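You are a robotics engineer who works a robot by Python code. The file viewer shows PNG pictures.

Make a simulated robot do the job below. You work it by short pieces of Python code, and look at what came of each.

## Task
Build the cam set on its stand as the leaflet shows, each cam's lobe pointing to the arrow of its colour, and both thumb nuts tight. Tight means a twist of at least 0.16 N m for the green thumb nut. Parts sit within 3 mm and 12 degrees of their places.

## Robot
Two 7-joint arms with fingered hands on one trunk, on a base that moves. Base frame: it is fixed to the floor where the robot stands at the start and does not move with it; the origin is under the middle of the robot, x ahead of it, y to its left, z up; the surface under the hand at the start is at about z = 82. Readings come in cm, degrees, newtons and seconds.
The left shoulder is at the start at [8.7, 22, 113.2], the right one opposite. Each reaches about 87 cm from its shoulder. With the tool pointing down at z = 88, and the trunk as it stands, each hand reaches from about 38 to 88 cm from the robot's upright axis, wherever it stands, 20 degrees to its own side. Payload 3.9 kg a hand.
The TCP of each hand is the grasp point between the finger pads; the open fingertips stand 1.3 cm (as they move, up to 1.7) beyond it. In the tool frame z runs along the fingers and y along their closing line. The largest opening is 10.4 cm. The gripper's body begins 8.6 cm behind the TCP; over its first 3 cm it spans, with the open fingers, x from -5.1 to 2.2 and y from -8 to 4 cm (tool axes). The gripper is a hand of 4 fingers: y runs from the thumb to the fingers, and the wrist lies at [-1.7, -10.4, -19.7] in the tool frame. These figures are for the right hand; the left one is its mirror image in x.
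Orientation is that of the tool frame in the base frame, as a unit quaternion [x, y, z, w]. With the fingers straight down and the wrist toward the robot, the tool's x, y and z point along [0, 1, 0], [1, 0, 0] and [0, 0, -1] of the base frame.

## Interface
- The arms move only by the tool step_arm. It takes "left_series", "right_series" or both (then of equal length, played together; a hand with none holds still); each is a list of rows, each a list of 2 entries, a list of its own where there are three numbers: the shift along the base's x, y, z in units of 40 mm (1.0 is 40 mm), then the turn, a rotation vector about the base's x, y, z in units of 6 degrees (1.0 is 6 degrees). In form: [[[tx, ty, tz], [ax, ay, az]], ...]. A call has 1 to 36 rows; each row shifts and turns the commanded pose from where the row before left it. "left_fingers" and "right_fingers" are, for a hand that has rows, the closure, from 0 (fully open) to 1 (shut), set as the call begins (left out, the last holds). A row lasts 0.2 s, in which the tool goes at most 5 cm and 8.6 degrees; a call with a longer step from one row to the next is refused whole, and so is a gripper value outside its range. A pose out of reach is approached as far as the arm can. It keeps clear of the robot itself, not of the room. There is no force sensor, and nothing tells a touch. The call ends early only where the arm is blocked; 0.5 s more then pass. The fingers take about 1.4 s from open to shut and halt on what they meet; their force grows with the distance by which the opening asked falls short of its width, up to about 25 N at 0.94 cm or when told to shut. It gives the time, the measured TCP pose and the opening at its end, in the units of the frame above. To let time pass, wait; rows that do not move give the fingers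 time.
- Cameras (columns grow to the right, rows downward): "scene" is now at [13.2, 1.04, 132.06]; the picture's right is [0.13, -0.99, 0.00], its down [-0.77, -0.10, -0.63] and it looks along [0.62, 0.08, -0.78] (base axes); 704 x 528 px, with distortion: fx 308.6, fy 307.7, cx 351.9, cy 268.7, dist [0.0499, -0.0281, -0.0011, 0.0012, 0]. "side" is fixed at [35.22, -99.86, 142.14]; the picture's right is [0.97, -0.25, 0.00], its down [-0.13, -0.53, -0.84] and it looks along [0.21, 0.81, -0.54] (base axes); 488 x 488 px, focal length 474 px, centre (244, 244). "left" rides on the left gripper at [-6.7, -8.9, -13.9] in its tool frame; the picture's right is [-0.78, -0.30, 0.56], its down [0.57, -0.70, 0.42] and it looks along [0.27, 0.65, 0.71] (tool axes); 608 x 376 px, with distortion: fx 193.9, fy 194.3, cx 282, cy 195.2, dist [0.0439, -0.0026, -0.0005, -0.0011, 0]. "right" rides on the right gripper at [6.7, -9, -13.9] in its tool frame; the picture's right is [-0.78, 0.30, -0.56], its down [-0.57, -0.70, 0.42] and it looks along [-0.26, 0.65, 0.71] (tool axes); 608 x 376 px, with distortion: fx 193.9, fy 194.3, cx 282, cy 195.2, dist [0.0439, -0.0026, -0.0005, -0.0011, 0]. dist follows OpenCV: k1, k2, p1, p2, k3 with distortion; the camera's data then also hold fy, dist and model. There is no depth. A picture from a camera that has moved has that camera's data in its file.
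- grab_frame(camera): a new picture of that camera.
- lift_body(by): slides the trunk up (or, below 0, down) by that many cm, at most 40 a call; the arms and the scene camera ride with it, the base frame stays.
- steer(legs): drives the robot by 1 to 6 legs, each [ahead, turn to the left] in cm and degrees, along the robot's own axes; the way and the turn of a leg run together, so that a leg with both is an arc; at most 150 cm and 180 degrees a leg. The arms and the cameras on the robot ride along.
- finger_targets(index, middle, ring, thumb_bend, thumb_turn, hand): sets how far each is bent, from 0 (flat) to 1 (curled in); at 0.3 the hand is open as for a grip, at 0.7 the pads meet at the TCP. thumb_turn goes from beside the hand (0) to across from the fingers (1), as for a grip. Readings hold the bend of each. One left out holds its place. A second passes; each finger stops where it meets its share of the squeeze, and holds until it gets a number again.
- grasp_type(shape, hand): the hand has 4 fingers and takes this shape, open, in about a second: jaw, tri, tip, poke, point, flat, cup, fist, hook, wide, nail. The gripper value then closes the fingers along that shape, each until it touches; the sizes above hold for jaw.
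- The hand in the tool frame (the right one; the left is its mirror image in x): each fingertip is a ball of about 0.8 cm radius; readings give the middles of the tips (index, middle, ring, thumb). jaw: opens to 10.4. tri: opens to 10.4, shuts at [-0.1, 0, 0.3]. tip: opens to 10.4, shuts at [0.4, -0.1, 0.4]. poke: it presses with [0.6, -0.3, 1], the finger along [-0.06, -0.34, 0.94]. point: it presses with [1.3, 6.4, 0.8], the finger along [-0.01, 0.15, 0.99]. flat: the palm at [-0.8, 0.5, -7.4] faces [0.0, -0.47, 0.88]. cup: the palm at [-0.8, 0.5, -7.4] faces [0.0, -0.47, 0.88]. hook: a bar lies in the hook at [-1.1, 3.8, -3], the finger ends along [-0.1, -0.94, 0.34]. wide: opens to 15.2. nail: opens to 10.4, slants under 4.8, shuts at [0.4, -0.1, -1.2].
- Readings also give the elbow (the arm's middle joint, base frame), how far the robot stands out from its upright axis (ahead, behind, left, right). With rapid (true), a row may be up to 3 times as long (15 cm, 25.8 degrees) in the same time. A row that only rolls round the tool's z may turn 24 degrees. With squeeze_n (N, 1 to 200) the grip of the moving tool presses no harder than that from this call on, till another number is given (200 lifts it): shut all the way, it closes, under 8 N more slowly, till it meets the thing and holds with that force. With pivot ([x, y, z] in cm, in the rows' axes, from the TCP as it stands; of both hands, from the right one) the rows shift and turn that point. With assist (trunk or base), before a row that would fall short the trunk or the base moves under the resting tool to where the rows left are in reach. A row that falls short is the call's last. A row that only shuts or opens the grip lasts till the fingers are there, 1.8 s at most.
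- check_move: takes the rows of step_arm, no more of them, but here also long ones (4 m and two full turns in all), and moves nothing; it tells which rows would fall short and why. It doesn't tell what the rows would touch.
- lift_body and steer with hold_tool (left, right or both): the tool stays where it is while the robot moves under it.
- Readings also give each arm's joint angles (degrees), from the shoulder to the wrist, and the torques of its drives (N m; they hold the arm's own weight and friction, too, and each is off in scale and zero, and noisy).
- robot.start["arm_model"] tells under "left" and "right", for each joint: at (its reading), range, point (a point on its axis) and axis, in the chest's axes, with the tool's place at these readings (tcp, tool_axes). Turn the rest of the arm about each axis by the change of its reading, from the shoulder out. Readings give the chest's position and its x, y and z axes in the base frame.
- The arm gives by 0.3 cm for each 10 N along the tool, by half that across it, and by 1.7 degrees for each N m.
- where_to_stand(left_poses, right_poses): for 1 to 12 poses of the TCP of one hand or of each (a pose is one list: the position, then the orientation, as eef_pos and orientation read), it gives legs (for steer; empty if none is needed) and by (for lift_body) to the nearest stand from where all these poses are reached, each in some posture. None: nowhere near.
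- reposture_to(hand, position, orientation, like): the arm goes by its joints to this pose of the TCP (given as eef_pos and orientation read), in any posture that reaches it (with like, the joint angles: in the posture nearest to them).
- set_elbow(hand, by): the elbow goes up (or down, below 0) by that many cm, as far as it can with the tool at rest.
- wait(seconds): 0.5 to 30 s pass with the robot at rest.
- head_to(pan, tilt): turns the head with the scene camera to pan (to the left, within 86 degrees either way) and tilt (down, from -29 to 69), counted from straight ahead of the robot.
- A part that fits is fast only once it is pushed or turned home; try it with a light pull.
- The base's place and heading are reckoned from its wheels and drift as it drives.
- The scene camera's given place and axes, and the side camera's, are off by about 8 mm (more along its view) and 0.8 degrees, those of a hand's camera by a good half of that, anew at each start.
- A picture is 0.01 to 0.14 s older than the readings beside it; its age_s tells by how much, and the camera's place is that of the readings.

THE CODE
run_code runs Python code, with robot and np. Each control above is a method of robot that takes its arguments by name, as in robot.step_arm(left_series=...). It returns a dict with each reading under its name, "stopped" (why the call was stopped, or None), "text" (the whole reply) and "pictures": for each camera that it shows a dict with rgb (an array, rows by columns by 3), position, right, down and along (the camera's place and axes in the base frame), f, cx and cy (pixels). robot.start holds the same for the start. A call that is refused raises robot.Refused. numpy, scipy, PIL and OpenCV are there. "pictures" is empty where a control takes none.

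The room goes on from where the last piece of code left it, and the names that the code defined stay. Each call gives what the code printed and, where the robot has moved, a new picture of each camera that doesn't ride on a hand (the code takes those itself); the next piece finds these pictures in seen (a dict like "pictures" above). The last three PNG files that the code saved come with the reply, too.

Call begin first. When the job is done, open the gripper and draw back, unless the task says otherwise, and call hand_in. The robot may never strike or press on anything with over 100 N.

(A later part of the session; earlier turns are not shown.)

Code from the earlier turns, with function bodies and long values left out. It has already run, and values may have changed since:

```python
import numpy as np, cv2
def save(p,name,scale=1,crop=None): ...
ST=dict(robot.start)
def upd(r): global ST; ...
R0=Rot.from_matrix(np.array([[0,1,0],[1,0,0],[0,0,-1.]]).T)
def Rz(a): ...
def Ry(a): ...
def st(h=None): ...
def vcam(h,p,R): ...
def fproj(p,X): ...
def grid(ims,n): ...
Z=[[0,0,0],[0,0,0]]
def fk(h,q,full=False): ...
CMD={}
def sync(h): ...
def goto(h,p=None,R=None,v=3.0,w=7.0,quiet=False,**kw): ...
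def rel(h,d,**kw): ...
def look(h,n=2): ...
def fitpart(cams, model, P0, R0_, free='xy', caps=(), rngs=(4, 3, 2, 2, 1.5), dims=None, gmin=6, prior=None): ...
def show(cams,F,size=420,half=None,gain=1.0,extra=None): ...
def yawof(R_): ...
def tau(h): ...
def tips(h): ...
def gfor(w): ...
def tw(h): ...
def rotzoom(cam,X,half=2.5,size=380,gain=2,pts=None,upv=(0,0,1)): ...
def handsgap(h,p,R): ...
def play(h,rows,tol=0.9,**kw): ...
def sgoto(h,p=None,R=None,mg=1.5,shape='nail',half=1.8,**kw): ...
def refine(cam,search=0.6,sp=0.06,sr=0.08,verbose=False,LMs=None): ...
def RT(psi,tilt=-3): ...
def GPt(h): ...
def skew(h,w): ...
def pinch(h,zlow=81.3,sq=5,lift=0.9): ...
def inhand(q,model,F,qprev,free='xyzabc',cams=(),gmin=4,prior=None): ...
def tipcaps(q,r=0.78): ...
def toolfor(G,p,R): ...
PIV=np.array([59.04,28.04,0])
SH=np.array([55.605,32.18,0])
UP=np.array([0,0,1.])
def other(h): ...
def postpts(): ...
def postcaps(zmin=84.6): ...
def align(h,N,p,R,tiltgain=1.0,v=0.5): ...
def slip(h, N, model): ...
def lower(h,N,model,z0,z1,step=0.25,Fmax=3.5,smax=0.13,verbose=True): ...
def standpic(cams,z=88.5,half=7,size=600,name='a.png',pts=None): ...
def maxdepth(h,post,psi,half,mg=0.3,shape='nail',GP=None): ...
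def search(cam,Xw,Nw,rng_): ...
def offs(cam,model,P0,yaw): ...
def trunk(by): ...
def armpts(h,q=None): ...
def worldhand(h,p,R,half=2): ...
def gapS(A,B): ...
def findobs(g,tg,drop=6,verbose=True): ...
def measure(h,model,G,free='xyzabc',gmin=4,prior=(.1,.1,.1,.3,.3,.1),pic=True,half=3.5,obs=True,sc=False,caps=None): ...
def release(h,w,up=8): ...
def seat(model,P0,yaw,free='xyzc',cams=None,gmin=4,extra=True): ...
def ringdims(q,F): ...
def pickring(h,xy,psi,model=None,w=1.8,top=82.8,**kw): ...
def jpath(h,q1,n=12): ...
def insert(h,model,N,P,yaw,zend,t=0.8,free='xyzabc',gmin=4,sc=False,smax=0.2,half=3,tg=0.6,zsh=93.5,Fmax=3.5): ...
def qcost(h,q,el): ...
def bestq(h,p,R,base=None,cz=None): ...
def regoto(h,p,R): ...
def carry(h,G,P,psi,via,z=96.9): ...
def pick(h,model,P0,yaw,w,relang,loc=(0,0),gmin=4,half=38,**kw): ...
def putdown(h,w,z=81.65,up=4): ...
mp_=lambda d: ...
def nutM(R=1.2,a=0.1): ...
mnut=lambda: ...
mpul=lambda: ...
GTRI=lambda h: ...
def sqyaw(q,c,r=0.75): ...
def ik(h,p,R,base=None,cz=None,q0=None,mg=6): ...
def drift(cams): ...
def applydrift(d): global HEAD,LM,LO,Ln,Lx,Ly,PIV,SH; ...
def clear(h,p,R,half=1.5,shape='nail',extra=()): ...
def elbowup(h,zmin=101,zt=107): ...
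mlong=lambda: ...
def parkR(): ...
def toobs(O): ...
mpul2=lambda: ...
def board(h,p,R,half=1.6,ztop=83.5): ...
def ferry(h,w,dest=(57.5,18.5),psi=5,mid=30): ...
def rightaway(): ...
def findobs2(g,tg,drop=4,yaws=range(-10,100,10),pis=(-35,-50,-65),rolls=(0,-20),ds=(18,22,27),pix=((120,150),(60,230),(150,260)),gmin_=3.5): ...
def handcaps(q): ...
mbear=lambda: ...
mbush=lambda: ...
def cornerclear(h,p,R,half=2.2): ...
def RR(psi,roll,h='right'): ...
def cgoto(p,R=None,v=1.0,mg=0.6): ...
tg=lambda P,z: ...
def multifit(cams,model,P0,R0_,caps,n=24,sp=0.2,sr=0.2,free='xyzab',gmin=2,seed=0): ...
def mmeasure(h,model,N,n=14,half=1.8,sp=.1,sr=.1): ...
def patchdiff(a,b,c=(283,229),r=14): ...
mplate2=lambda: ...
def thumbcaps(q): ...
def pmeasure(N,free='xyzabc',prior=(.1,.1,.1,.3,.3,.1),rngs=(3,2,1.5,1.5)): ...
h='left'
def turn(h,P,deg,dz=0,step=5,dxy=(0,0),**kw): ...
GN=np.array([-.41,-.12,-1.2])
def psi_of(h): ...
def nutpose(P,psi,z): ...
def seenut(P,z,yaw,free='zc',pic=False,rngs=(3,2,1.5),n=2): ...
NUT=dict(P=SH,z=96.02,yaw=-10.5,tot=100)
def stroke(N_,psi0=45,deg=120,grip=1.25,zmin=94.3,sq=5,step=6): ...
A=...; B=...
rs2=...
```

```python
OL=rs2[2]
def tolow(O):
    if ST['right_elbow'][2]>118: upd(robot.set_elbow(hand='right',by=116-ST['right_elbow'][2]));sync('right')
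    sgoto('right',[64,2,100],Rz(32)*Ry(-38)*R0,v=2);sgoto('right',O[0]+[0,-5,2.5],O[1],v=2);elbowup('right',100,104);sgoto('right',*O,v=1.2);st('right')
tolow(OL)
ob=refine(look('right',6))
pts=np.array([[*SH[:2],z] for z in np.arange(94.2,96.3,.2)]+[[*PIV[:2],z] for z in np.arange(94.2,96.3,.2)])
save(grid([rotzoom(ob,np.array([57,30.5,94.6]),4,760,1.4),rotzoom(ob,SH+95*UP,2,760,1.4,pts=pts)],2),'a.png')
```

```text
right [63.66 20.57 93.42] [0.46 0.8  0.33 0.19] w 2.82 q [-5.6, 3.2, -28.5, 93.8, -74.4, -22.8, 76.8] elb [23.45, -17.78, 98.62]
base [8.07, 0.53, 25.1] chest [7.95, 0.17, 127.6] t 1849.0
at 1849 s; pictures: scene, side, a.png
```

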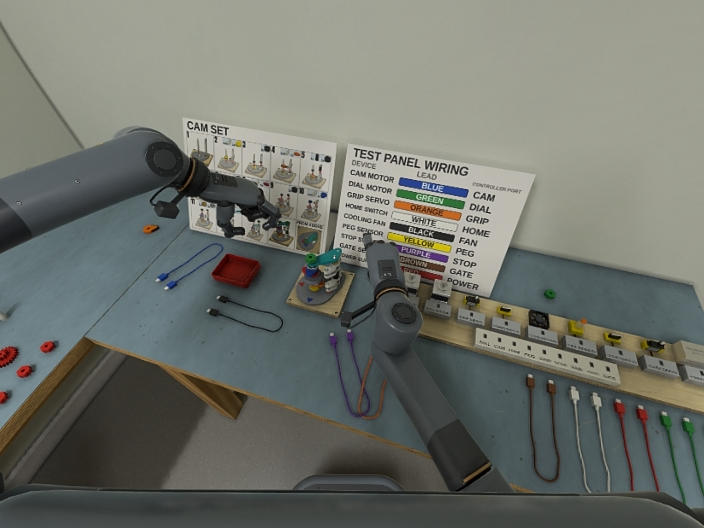

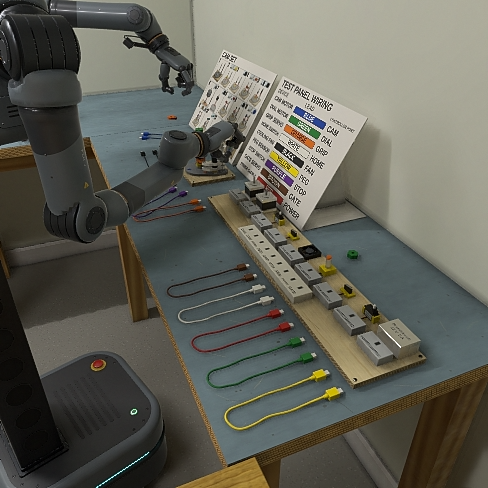

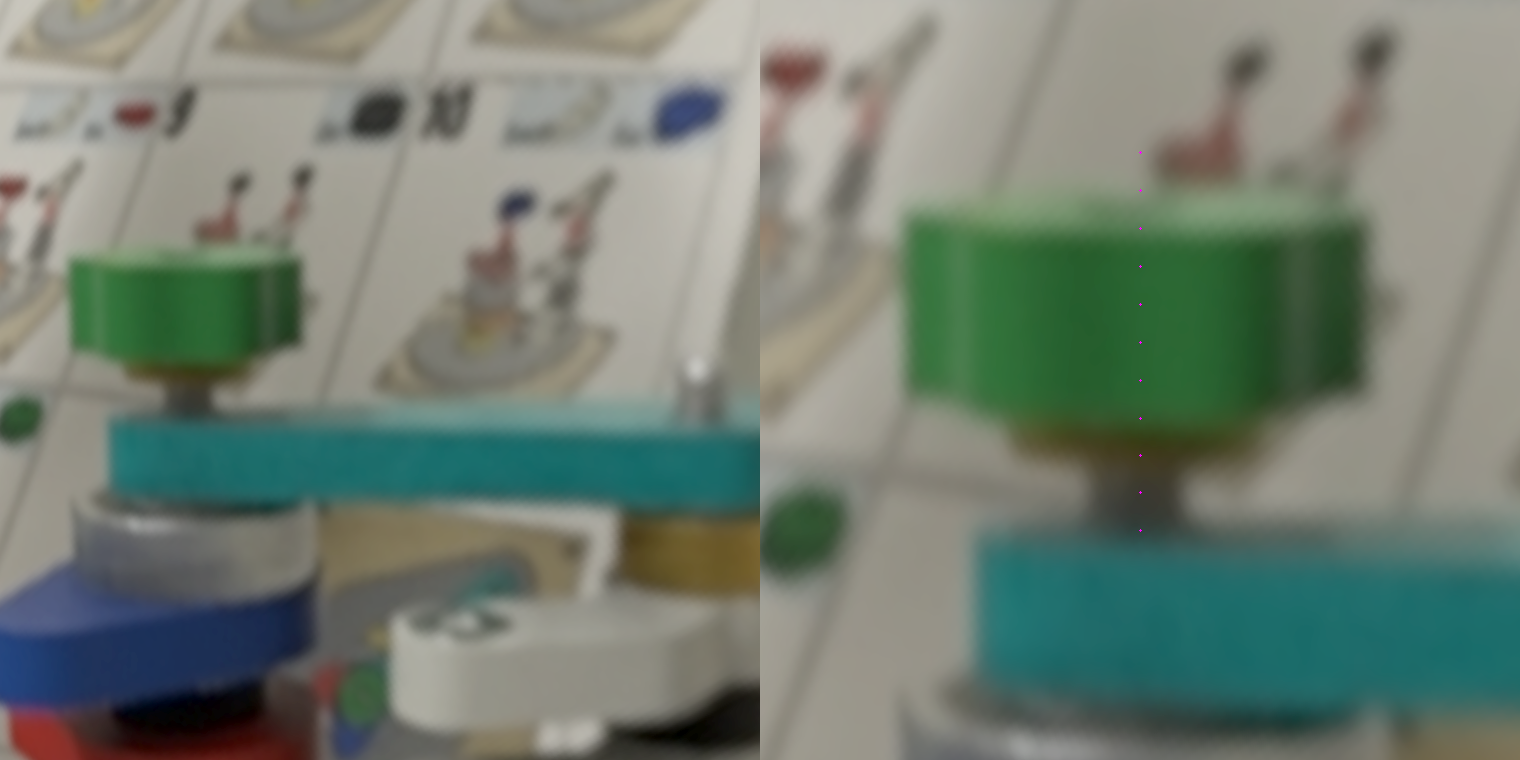

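```python
for ps in(-90,-60,-30,0,20,40,60): p,R=nutpose(SH,ps,94.3);print(ps,round(handsgap('left',p,R),1))
def gapz(P,pic=False):
    ob=refine(look('right',4));d=np.r_[(P-ob['position'])[:2],0];d/=np.linalg.norm(d);rt=np.cross(d,UP)
    zs=np.arange(93.9,96.4,.01);out=[]
    # front face of the nut, 1.15 cm before the axis
    pts=np.array([np.r_[P[:2],z]-1.15*d+s*rt for z in zs for s in(-.3,0,.3)]);uv=fproj(ob,pts)
    im=ob['rgb'].astype(np.float32);c=np.stack([cv2.remap(im[...,k],uv[:,0].astype(np.float32)[None],uv[:,1].astype(np.float32)[None],cv2.INTER_CUBIC)[0] for k in range(3)],1).reshape(len(zs),3,3).mean(1)
    g=(c[:,1]-np.maximum(c[:,0],c[:,2]))/(c.sum(1)+1);m=g>0.5*g.max();zz=zs[m]
    if pic: save(rotzoom(ob,np.r_[P[:2],95],2,600,1.4),'b.png')
    return round(zz.min(),2),round(zz.max(),2)
print(gapz(SH))
```

```text
-90 5.9
-60 6.1
-30 6.0
0 7.8
20 8.3
40 7.0
60 4.5
(np.float64(94.93), np.float64(95.88))
at 1849 s; pictures: none, as the robot has not moved
```

```python
NUT['z']=95.9
p,R=nutpose(SH,-80,100);sgoto('left',p,R,v=2);goto('left',p-5.6*UP,R,v=1)
for i in range(3):
    A,B=stroke(NUT,grip=1.5,sq=10,psi0=40);gz=gapz(SH);print('   side',gz)
    if abs(gz[1]-gz[0]-0.95)<0.1: NUT['z']=gz[1]+0.02
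    if A['yaw']-B['yaw']<100: break
save(grid(show([A['q']],A,400,30,1.5)+show([B['q']],B,400,30,1.5),2),'a.png');gapz(SH,True)
```

```text
psi 65 dyaw -4 turned 114 tot 548 z 95.89 95.84 inl 0.83 0.89 gap 3.67 3.69 [ 55  56 -63  98  98 -49 -38] 121
   side (np.float64(94.9), np.float64(95.83))
psi 67 dyaw -0 turned 111 tot 660 z 95.87 95.83 inl 0.79 0.75 gap 3.60 3.53 [ 57  57 -67  99  99 -46 -37] 122
   side (np.float64(94.87), np.float64(95.79))
psi 16 dyaw 1 turned 121 tot 781 z 95.85 95.84 inl 0.86 0.77 gap 3.49 3.49 [ 66  37 -64  67 115 -86 -93] 121
   side (np.float64(94.89), np.float64(96.01))
at 1889 s; pictures: scene, side, a.png, b.png
```

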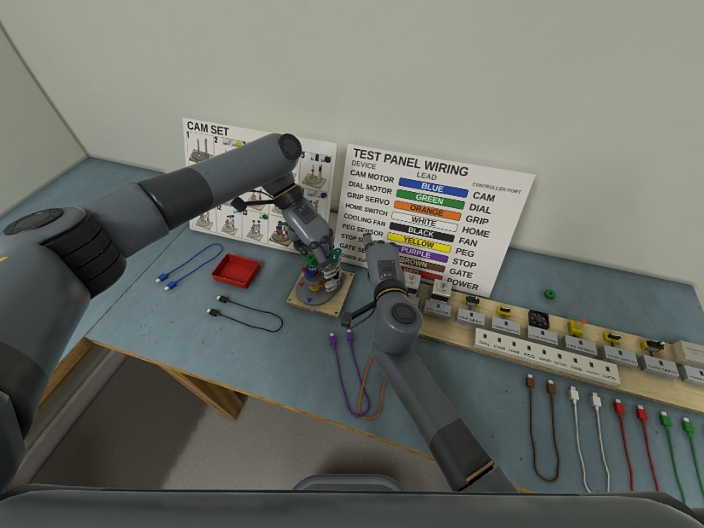

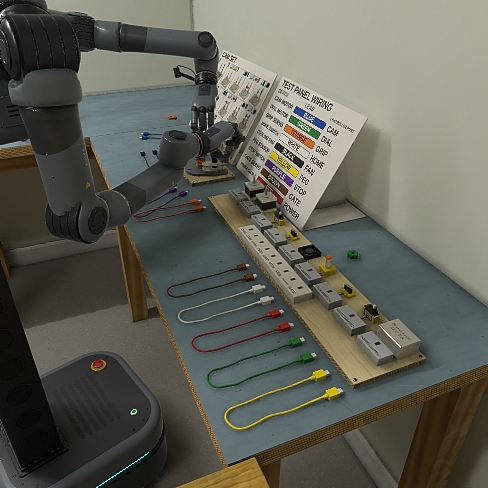

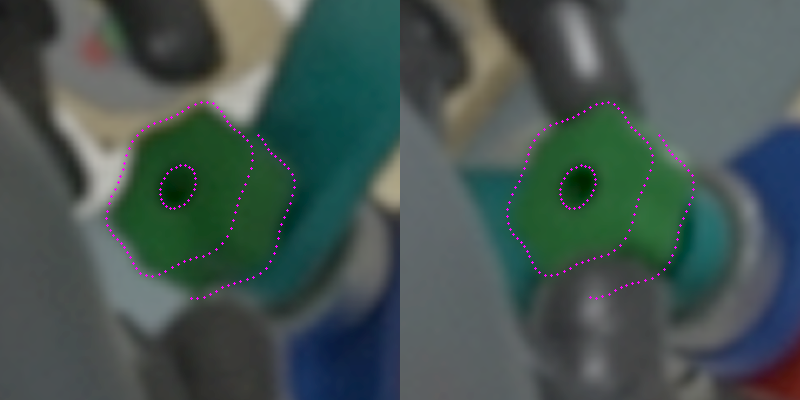

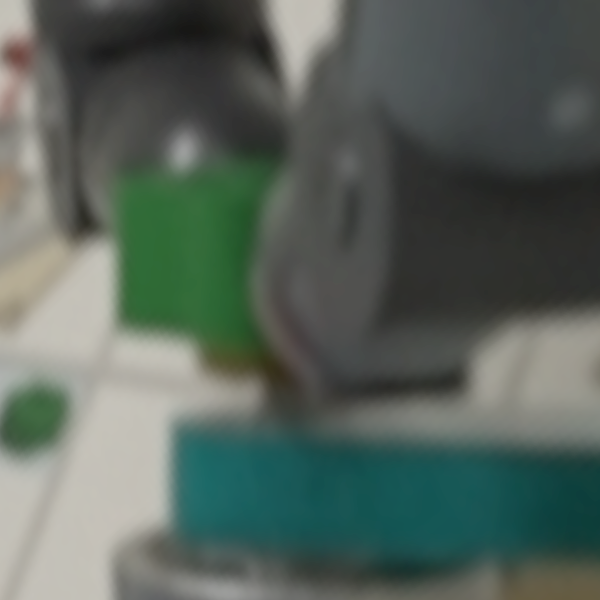

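```python
def runnut(NUT,n,P,psi0=32,**kw):
    for i in range(n):
        A,B=stroke(NUT,grip=1.5,sq=10,psi0=psi0,**kw);gz=gapz(P);print('   side',float(gz[0]),float(gz[1]))
        if abs(gz[1]-gz[0]-0.95)<0.06: NUT['z']=gz[1]+0.03
        if ST['left_elbow'][2]>123: upd(robot.set_elbow(hand='left',by=117-ST['left_elbow'][2]))
        if A['yaw']-B['yaw']<kw.get('deg',120)-20: break
    save(grid(show([A['q']],A,400,30,1.5)+show([B['q']],B,400,30,1.5),2),'a.png');gapz(P,True)
runnut(NUT,7,SH)
```

```text
psi 15 dyaw 1 turned 113 tot 894 z 95.85 95.80 inl 0.82 0.82 gap 3.54 3.46 [ 68  37 -67  66 118 -85 -94] 122
   side 94.82 96.01
psi 23 dyaw 1 turned 124 tot 1018 z 95.81 95.79 inl 0.87 0.73 gap 3.44 3.44 [ 68  42 -70  71 121 -78 -88] 122
   side 94.77 95.68
psi 20 dyaw -2 turned 114 tot 1132 z 95.79 95.71 inl 0.83 0.78 gap 3.45 3.53 [ 70  40 -73  68 124 -79 -92] 123
   side 94.73 95.83
psi 23 dyaw -1 turned 107 tot 1240 z 95.73 95.72 inl 0.81 0.74 gap 3.64 3.39 [ 56  36 -50  72 104 -87 -83] 117
   side 94.69 95.65
psi 34 dyaw -4 turned 129 tot 1368 z 95.71 95.63 inl 0.82 0.79 gap 3.52 3.55 [ 55  41 -52  79 105 -78 -73] 118
   side 94.67 95.59
psi 22 dyaw 6 turned 109 tot 1477 z 95.67 95.58 inl 0.91 0.76 gap 3.52 3.53 [ 58  39 -54  75 107 -81 -80] 119
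   side 94.65 95.55
psi 39 dyaw -8 turned 109 tot 1587 z 95.66 95.54 inl 0.85 0.84 gap 3.67 3.65 [ 58  42 -56  77 108 -78 -77] 119
   side 94.62 95.53
at 1978 s; pictures: scene, side, a.png, b.png
```

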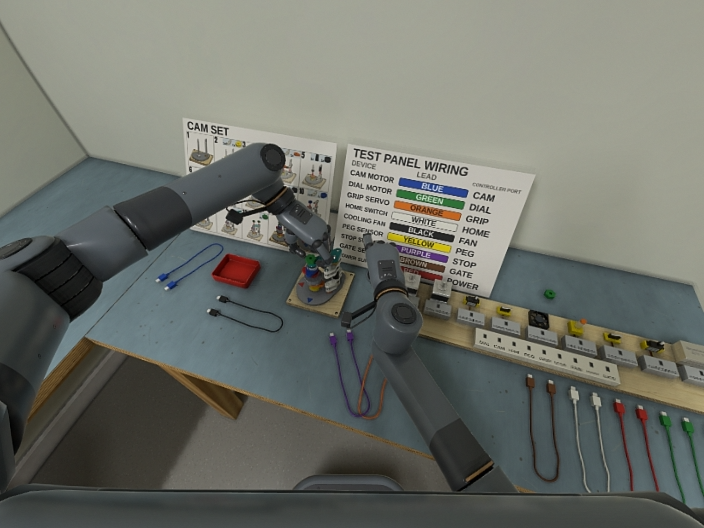

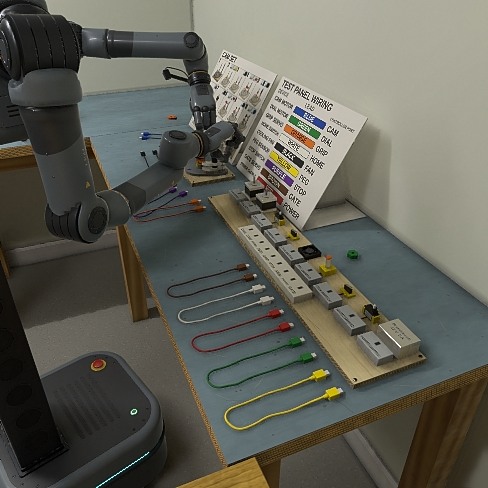

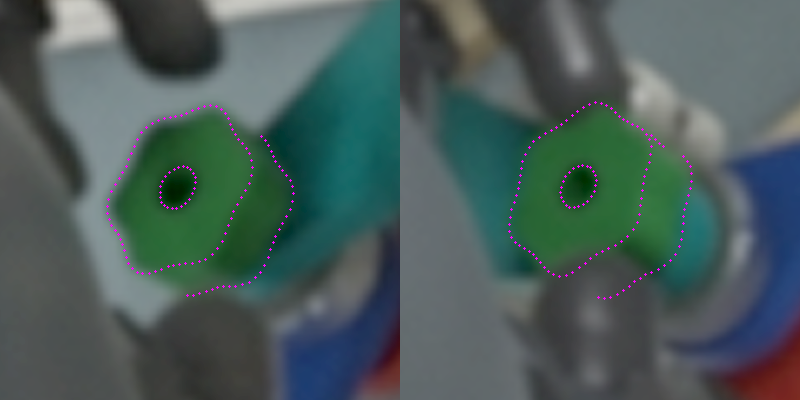

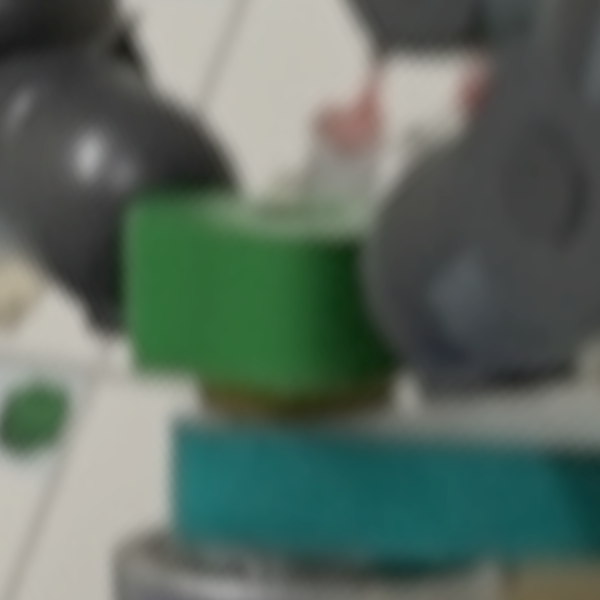

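```python
def wrench(h,t0,t1=None):
    t1=tau(h) if t1 is None else t1
    P_,R_,Js=fk(h,ST[h+'_joint angles'],True);A=np.array(ST['chest axes']).T
    J=np.array([np.r_[np.cross(a,(P_-o)/100),a] for o,a in Js]);w=1/np.array([.12,.12,.12,.1,.05,.05,.05])
    x=np.linalg.lstsq(J*w[:,None],-(t1-t0)*w,rcond=None)[0];return A@x[:3],A@x[3:]
def wstroke(N_,psi0=32,deg=120,d=20,grip=1.5,zmin=94.25,sq=10,stop=14):
    h='left';P=N_['P'];z=max(N_['z']-grip,zmin)
    ps=N_['yaw']+42.2;ps=psi0+((ps-psi0+30)%60-30)
    p,R=nutpose(P,psi_of(h),z);goto(h,p,R,v=.3,quiet=True);turn(h,P,ps-psi_of(h),step=7.5)
    A=seenut(P,N_['z'],N_['yaw']);dd=(A['yaw']+42.2-ps+30)%60-30
    if abs(dd)>4: turn(h,P,dd,step=4)
    play(h,[Z],g=1,squeeze_n=sq);upd(robot.wait(seconds=0.5));y=A['yaw'];lag=0;log=[]
    for i in range(int(deg/d)):
        turn(h,P,-d,step=4);B=seenut(P,N_['z'],y-d*0.6);lag+=d-(y-B['yaw']);y=B['yaw'];log.append((round(lag),tw(h)))
        if lag>stop: break
    play(h,[Z],g=gfor(3.3),squeeze_n=200);upd(robot.wait(seconds=0.5))
    N_['tot']+=A['yaw']-y;N_['yaw']=y;print('psi %.0f turned %.0f tot %.0f'%(ps,A['yaw']-y,N_['tot']),log,[float(x) for x in gapz(P)]);return lag>stop
for i in range(5):
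    if wstroke(NUT,stop=22): break
gapz(SH,True)
```

```text
psi 42 turned 127 tot 1714 [(-6, 3.52), (-6, 3.52), (1, 3.6), (-6, 3.57), (-7, 3.49), (-7, 3.66)] [94.58, 95.51]
psi 30 turned 122 tot 1836 [(0, 3.49), (0, 3.49), (2, 3.49), (3, 3.49), (-2, 3.49), (-2, 3.49)] [94.5, 95.44]
psi 33 turned 110 tot 1946 [(6, 3.72), (5, 3.59), (7, 3.59), (7, 3.6), (11, 3.6), (10, 3.6)] [94.46, 95.43]
psi 47 turned 92 tot 2039 [(-3, 3.55), (0, 3.52), (2, 3.52), (6, 3.57), (12, 3.52), (28, 3.46)] [94.45, 95.4]
at 2046 s; pictures: scene, side, b.png
```

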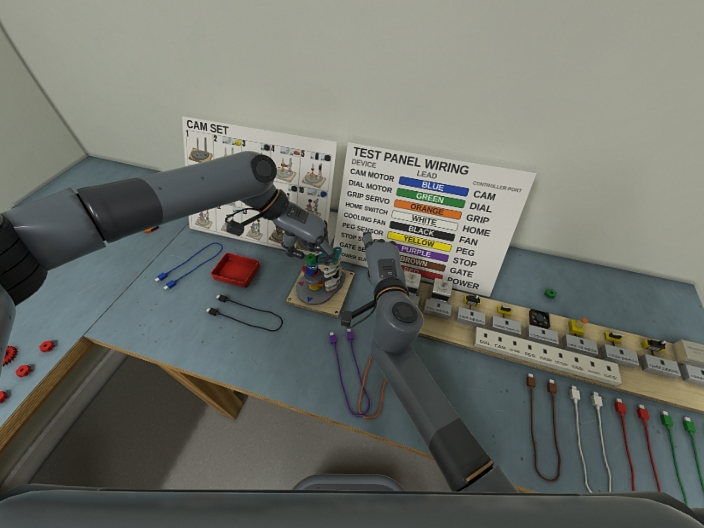

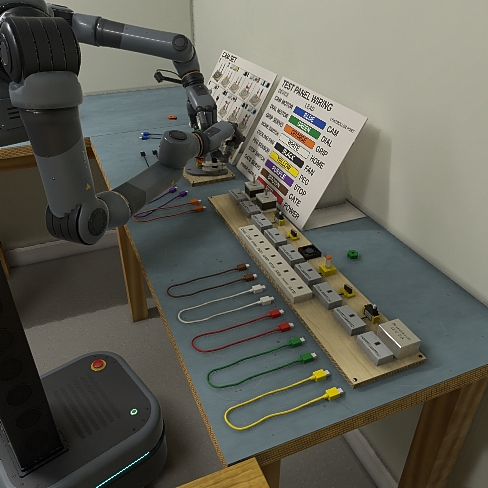

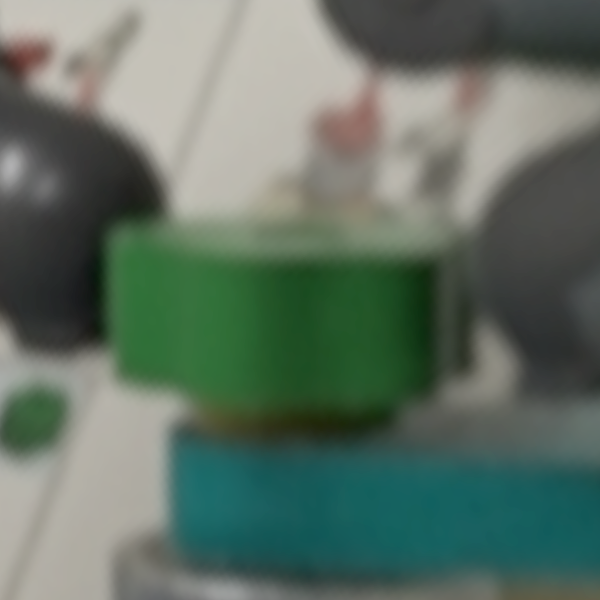

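```python
h='left'
def tavg(h,n=8):
    T=[]
    for i in range(n): upd(robot.wait(seconds=0.5));T.append(tau(h))
    return np.array(T)
T=tavg(h,8);print(T.mean(0).round(2),T.std(0).round(3))
def Jm(h,q=None):
    P_,R_,Js=fk(h,ST[h+'_joint angles'] if q is None else q,True);A=np.array(ST['chest axes']).T
    return np.array([np.r_[A@np.cross(a,(P_-o)/100),A@a] for o,a in Js])
sg=np.maximum(T.std(0),0.02)
for ps in(-75,-40,0,30,50):
    p,R=nutpose(SH,ps,94.1);qq,e,el=ik(h,p,R,q0=ST['left_joint angles']);J=Jm(h,qq);Pi=np.linalg.pinv(J/sg[:,None])/sg
    print(ps,'Mz row',Pi[5].round(2),'sd',np.sqrt(((Pi[5]*sg)**2).sum()).round(3))
print({k:v for k,v in ST.items() if 'left' in k and k not in('left_joint angles',)})
```

```text
[19.15  6.47 11.76  0.23 -0.12  0.47  0.06] [0.12 0.24 0.25 0.32 0.03 0.02 0.04]
-75 Mz row [-0.16  0.39 -0.04  0.66 -0.38  0.81  1.1 ] sd 0.233
-40 Mz row [-0.28  0.17 -0.05  0.47 -1.97  0.32  2.41] sd 0.195
0 Mz row [-0.05 -0.18 -0.03  0.08 -0.66 -0.75  1.26] sd 0.075
30 Mz row [ 0.15 -0.31 -0.12 -0.13 -0.08 -0.83  0.89] sd 0.1
50 Mz row [ 0.27 -0.3  -0.16 -0.26  0.2  -0.71  0.89] sd 0.126
{'left_eef_pos': [56.28, 32.09, 94.28], 'left_orientation': [0.989, 0.148, 0.004, 0.028], 'left_grip_width': 3.38, 'left_shape': 'nail', 'left_bend': [0.69, 0.93, 0.95, 0.5, 1.0], 'left_fingertips': [[-0.93, 2.47, -1.13], [1.13, -0.43, -4.6], [3.0, -0.63, -5.31], [-0.03, -2.56, -1.38]], 'left_joint torques': [19.16, 6.31, 12.16, 0.43, -0.15, 0.46, 0.01], 'left_elbow': [20.87, 48.32, 122.67], 'trunk travel left (down, up)': [-72.9, 21.1], "left joints allow a turn about the tool's z of": [130.0, -30.0], 'left hand out of reach, approached as far as the arm can': 'row 1'}
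at 2050 s; pictures: scene, side
```

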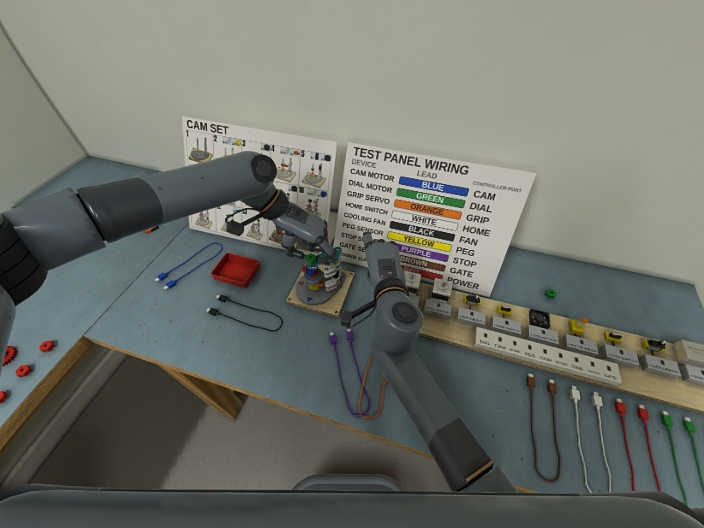

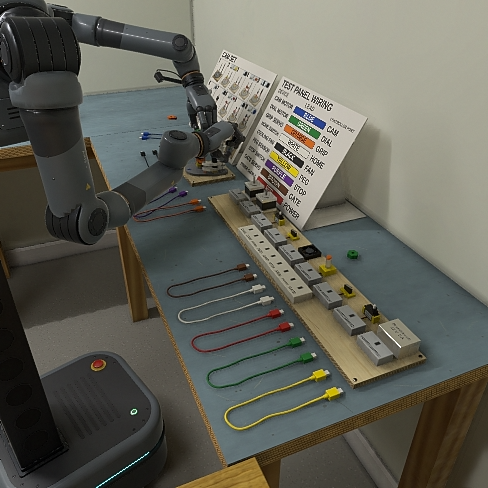

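```python
SG=np.array([.25,.25,.25,.25,.035,.035,.035])
def wr(h,dT):
    J=Jm(h);x=np.linalg.lstsq(J/SG[:,None],dT/SG,rcond=None)[0];return x[:3],x[3:]
def tighten(N_,psi0=35,sq=16,nmax=8,d=5,maxlag=20,z=93.98,n=12,pre=0):
    h='left';P=N_['P'];ps=N_['yaw']+42.2+pre;ps=psi0+((ps-psi0+30)%60-30)
    p,R=nutpose(P,psi_of(h),max(CMD[h][0][2],z+.3));goto(h,p,R,v=.3,quiet=True);turn(h,P,ps-psi_of(h),step=7.5)
    A=seenut(P,N_['z'],N_['yaw'],n=4);dd=(A['yaw']+42.2+pre-ps+30)%60-30
    if abs(dd)>3: turn(h,P,dd,step=4)
    rel(h,[0,0,z-CMD[h][0][2]],v=.2,quiet=True)
    A=seenut(P,N_['z'],A['yaw'],n=4);q=look(h,3);Fq=fitpart([q],mnut,np.r_[P[:2],N_['z']],Rz(A['yaw']),'xy',caps=tipcaps(q),gmin=3,rngs=(2,1.5));print('psi',round(psi_of(h)),'nut in tool',q['tR'].inv().apply(Fq['p']-q['tp']))
    play(h,[Z],g=1,squeeze_n=sq);upd(robot.wait(seconds=0.8));print('gap',tw(h),tips(h)[[0,3]].tolist());y=A['yaw'];lag=0;log=[]
    for i in range(nmax):
        turn(h,P,-d,step=2.5);B=seenut(P,N_['z'],y-d*0.5,n=3);lag+=d-(y-B['yaw']);y=B['yaw'];log.append((round(lag),tw(h)))
        if lag>maxlag: break
    print(log,tips(h)[[0,3]].tolist());T1=tavg(h,n);q1=B['q']
    play(h,[Z],g=gfor(3.3),squeeze_n=200);upd(robot.wait(seconds=0.5));T0=tavg(h,n);C=seenut(P,N_['z'],y,n=4)
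    Fo,Mo=wr(h,T1.mean(0)-T0.mean(0));print('psi %.0f nut turned %.0f; hand applied F'%(psi_of(h),A['yaw']-C['yaw']),Fo.round(1),'M',Mo.round(3))
    N_['tot']+=A['yaw']-C['yaw'];N_['yaw']=C['yaw']
    save(grid(show([A['q']],A,400,30,1.5)+show([B['q']],B,400,30,1.5)+show([C['q']],C,400,30,1.5),3),'a.png');return Mo[2]
upd(robot.set_elbow(hand='left',by=-5));NUT['z']=95.44
Mz=tighten(NUT,sq=16)
```

```text
psi 15 nut in tool [-0.36 -0.1  -1.42]
gap 3.59 [[-0.95, 1.48, -1.27], [0.01, -1.98, -1.3]]
[(7, 3.53), (11, 3.53), (13, 3.41), (14, 3.42), (14, 3.42), (15, 3.42), (15, 3.42), (17, 3.37)] [[-0.78, 1.4, -1.12], [-0.18, -1.91, -1.34]]
psi -25 nut turned 22; hand applied F [-0.3  0.6 -0.3] M [ 0.1   0.08 -0.19]
at 2077 s; pictures: scene, side, a.png
```

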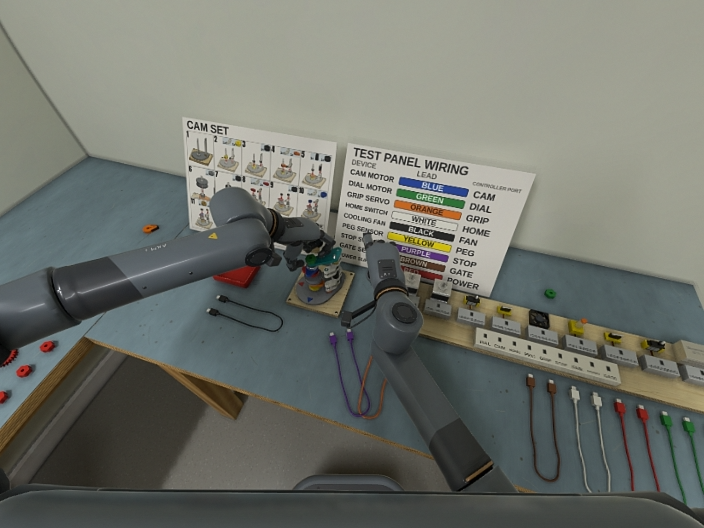

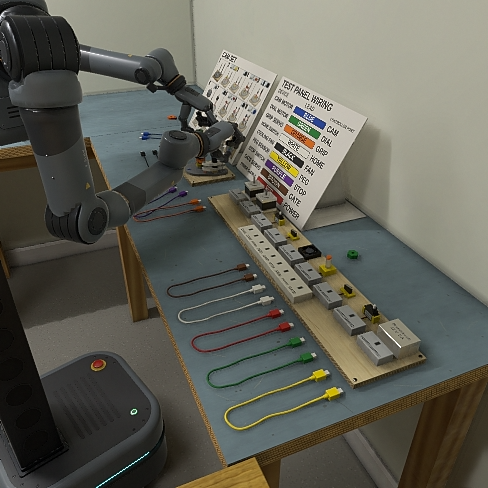

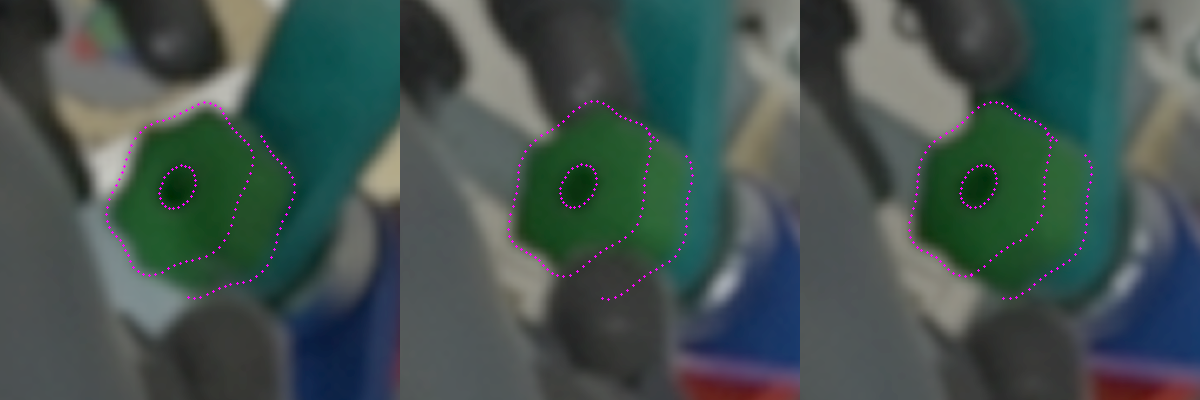

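```python
Mz=tighten(NUT,psi0=45,sq=25,nmax=9,maxlag=22,n=16)
```

```text
psi 51 nut in tool [-0.39 -0.11 -1.41]
gap 3.49 [[-0.82, 1.55, -1.26], [-0.03, -1.85, -1.26]]
[(5, 3.45), (5, 3.45), (6, 3.56), (7, 3.45), (6, 3.45), (10, 3.45), (9, 3.45), (9, 3.45), (10, 3.45)] [[-0.84, 1.4, -1.22], [-0.04, -1.96, -1.27]]
psi 6 nut turned 36; hand applied F [ 0.6  0.2 -0.7] M [ 0.09  0.06 -0.18]
at 2108 s; pictures: scene, side, a.png
```

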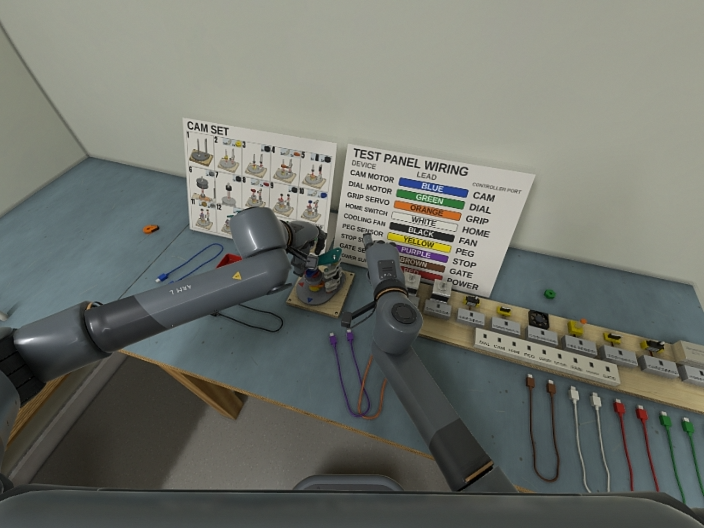

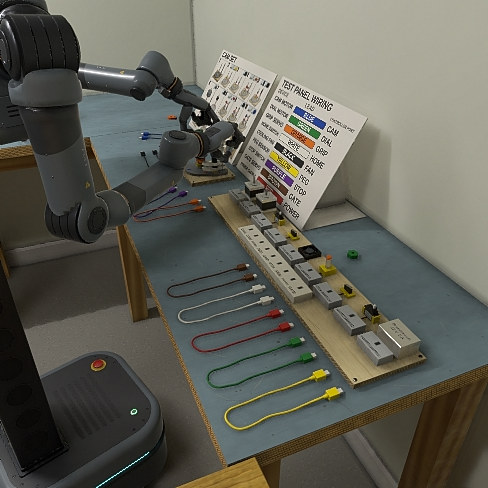

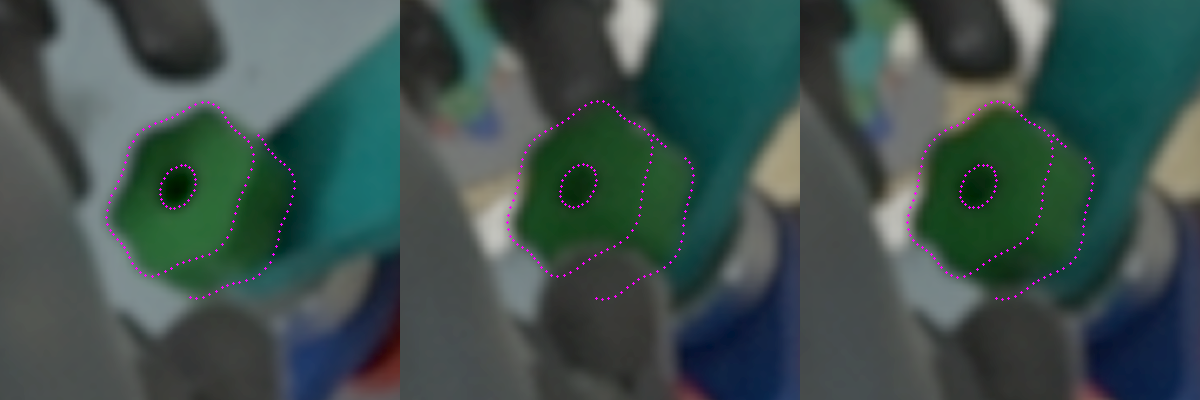

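```python
Mz=tighten(NUT,psi0=45,sq=25,nmax=9,maxlag=22,n=16);print(gapz(SH))
```

```text
psi 75 nut in tool [-0.35 -0.21 -1.43]
gap 3.47 [[-0.9, 1.48, -1.17], [-0.03, -1.88, -1.24]]
[(5, 3.5), (8, 3.41), (12, 3.41), (19, 3.46), (24, 3.36)] [[-0.83, 1.4, -1.14], [-0.08, -1.87, -1.26]]
psi 50 nut turned 2; hand applied F [ 3.7 -3.8 -2.3] M [-0.03 -0.12 -0.35]
(np.float64(94.09), np.float64(94.77))
at 2136 s; pictures: scene, side, a.png
```

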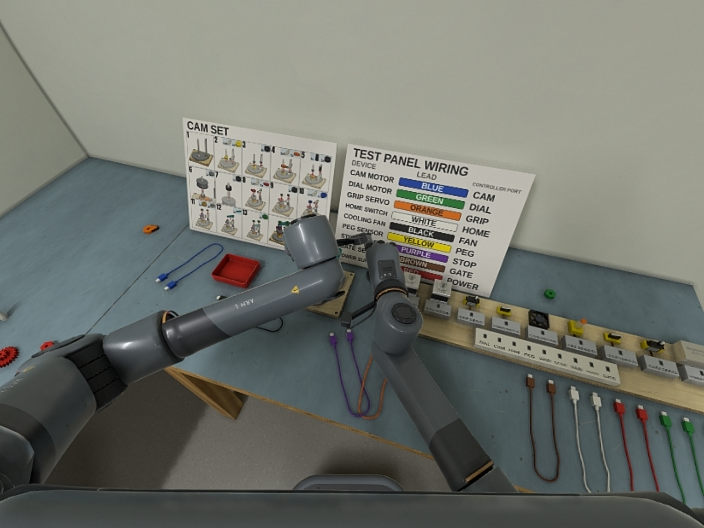

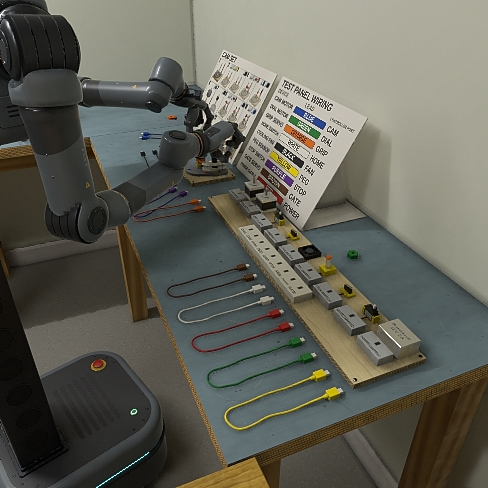

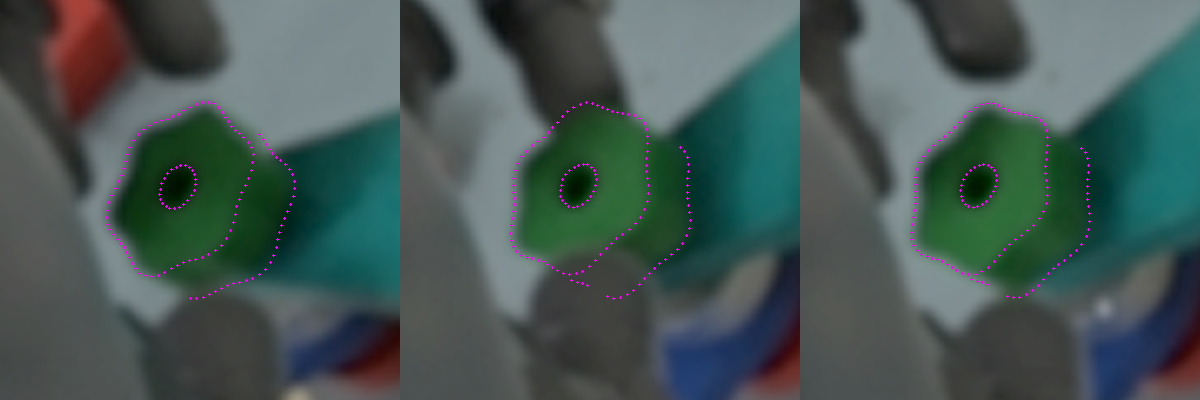

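```python
Mz=tighten(NUT,psi0=20,sq=25,nmax=6,d=4,maxlag=14,n=20)
```

```text
psi 13 nut in tool [-0.38 -0.17 -1.47]
gap 3.34 [[-0.81, 1.34, -1.05], [-0.04, -1.9, -1.33]]
[(5, 3.33), (8, 3.31), (11, 3.29), (11, 3.29), (13, 3.29), (12, 3.29)] [[-0.81, 1.34, -1.05], [-0.12, -1.87, -1.32]]
psi -11 nut turned 14; hand applied F [-2.8  0.4 -0.5] M [ 0.18  0.   -0.19]
at 2168 s; pictures: scene, side, a.png
```

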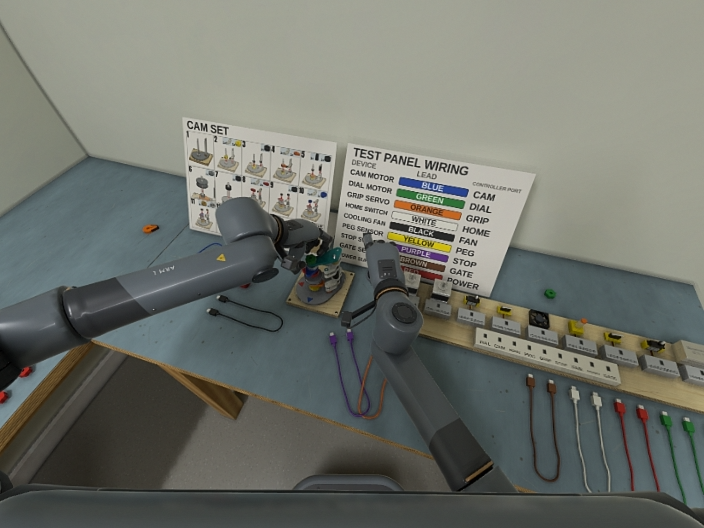

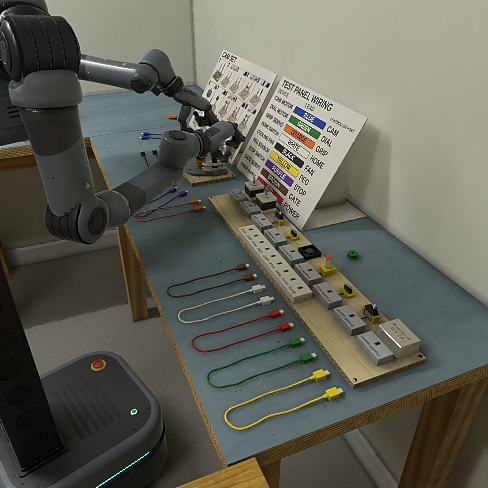

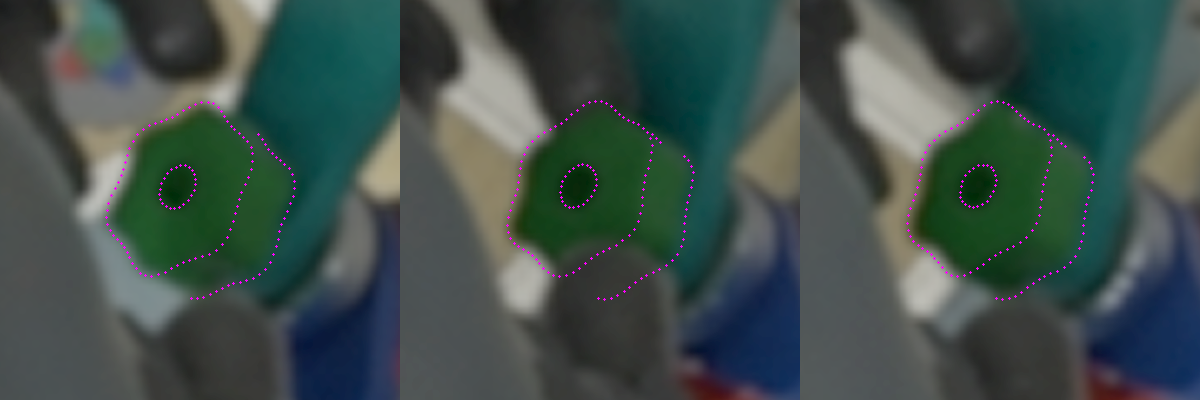

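```python
rel('right',[0,-3,0],v=1)
Mz=tighten(NUT,psi0=40,sq=25,nmax=12,d=5,maxlag=20,n=20)
```

```text
psi 58 nut in tool [-0.38 -0.23 -1.48]
gap 3.56 [[-0.85, 1.54, -1.25], [0.02, -1.91, -1.31]]
[(4, 3.51), (8, 3.51), (15, 3.51), (19, 3.29), (25, 3.29)] [[-0.77, 1.32, -1.21], [0.11, -1.84, -1.45]]
psi 33 nut turned 2; hand applied F [ 3.7 -3.9 -2.7] M [-0.04 -0.22 -0.4 ]
at 2201 s; pictures: scene, side, a.png
```

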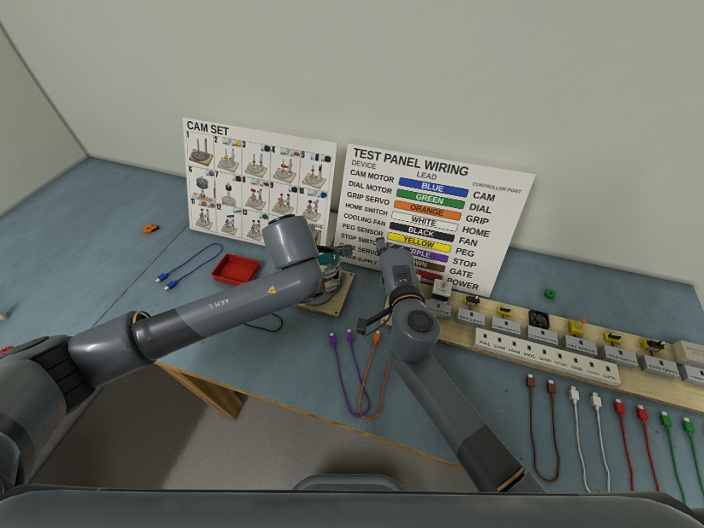

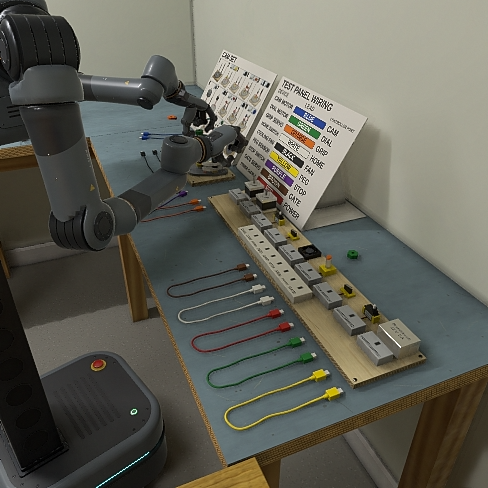

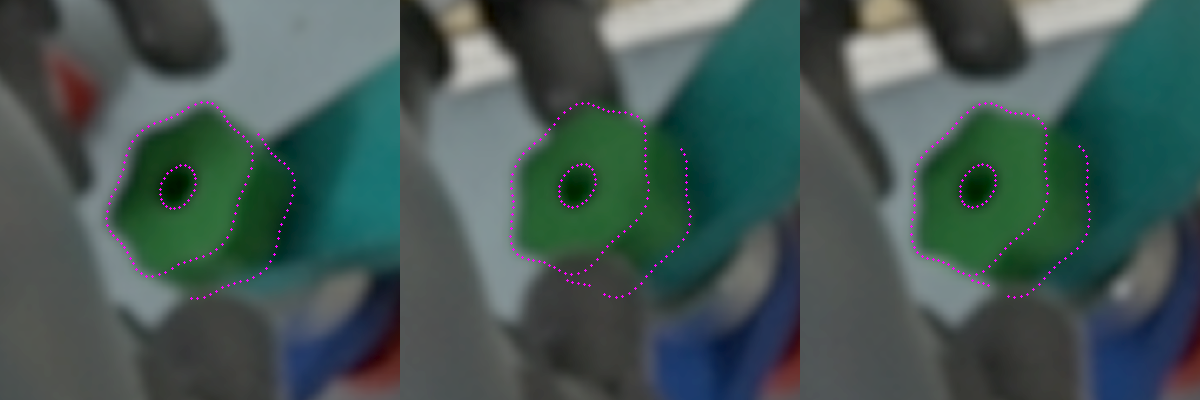

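```python
h='left';P=SH
ps=NUT['yaw']+42.2;ps=20+((ps-20+30)%60-30);print(ps)
rel(h,[0,0,0.3],v=.3,quiet=True);turn(h,P,ps-psi_of(h),step=6);rel(h,[0,0,-0.3],v=.3,quiet=True)
def centre(N_):
    for i in range(2):
        q=look(h,3);Fq=fitpart([q],mnut,np.r_[N_['P'][:2],N_['z']],Rz(N_['yaw']),'xyc',caps=tipcaps(q),gmin=3,rngs=(2,1.5));t=q['tR'].inv().apply(Fq['p']-q['tp']);e=q['tR'].apply([t[0]+.39,t[1]+.14,0])*[1,1,0]
        print('nut in tool',t)
        if np.linalg.norm(e)<0.04: break
        rel(h,e,quiet=True)
centre(NUT)
T00=tavg(h,12).mean(0)
play(h,[Z],g=1,squeeze_n=25);upd(robot.wait(seconds=0.8))
def rd(T0,n=10,lab=''):
    T=tavg(h,n);Fo,Mo=wr(h,T.mean(0)-T0);Ft=CMD[h][1].inv().apply(Fo);print(lab,'F tool',Ft.round(1),'M',Mo.round(2));return Ft,Mo
rd(T00,lab='closed')
ex=CMD[h][1].apply([1,0,0])*[1,1,0];ey=CMD[h][1].apply([0,1,0])*[1,1,0]
for lab,d in(('+x',.12*ex),('-x',-.24*ex),('0',.12*ex),('+y',.12*ey),('-y',-.24*ey),('0',.12*ey)):
    rel(h,d,quiet=True);rd(T00,lab=lab)
```

```text
-2.5591942814855884
nut in tool [-0.35 -0.19 -1.43]
nut in tool [-0.41 -0.11 -1.38]
closed F tool [ 1.5 -0.7 -1.4] M [-0.11 -0.04 -0.17]
+x F tool [ 2.  -2.7 -1.8] M [-0.01 -0.05 -0.08]
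-x F tool [-1.6 -0.   1.4] M [-0.02  0.01 -0.15]
0 F tool [0.  0.  0.9] M [-0.12 -0.03 -0.17]
+y F tool [ 1.3  2.2 -0. ] M [-0.23 -0.04 -0.14]
-y F tool [-0.  -2.4  0.5] M [ 0.06  0.02 -0.06]
0 F tool [ 1.2  0.1 -2. ] M [-0.18 -0.02 -0.19]
at 2251 s; pictures: scene, side
```

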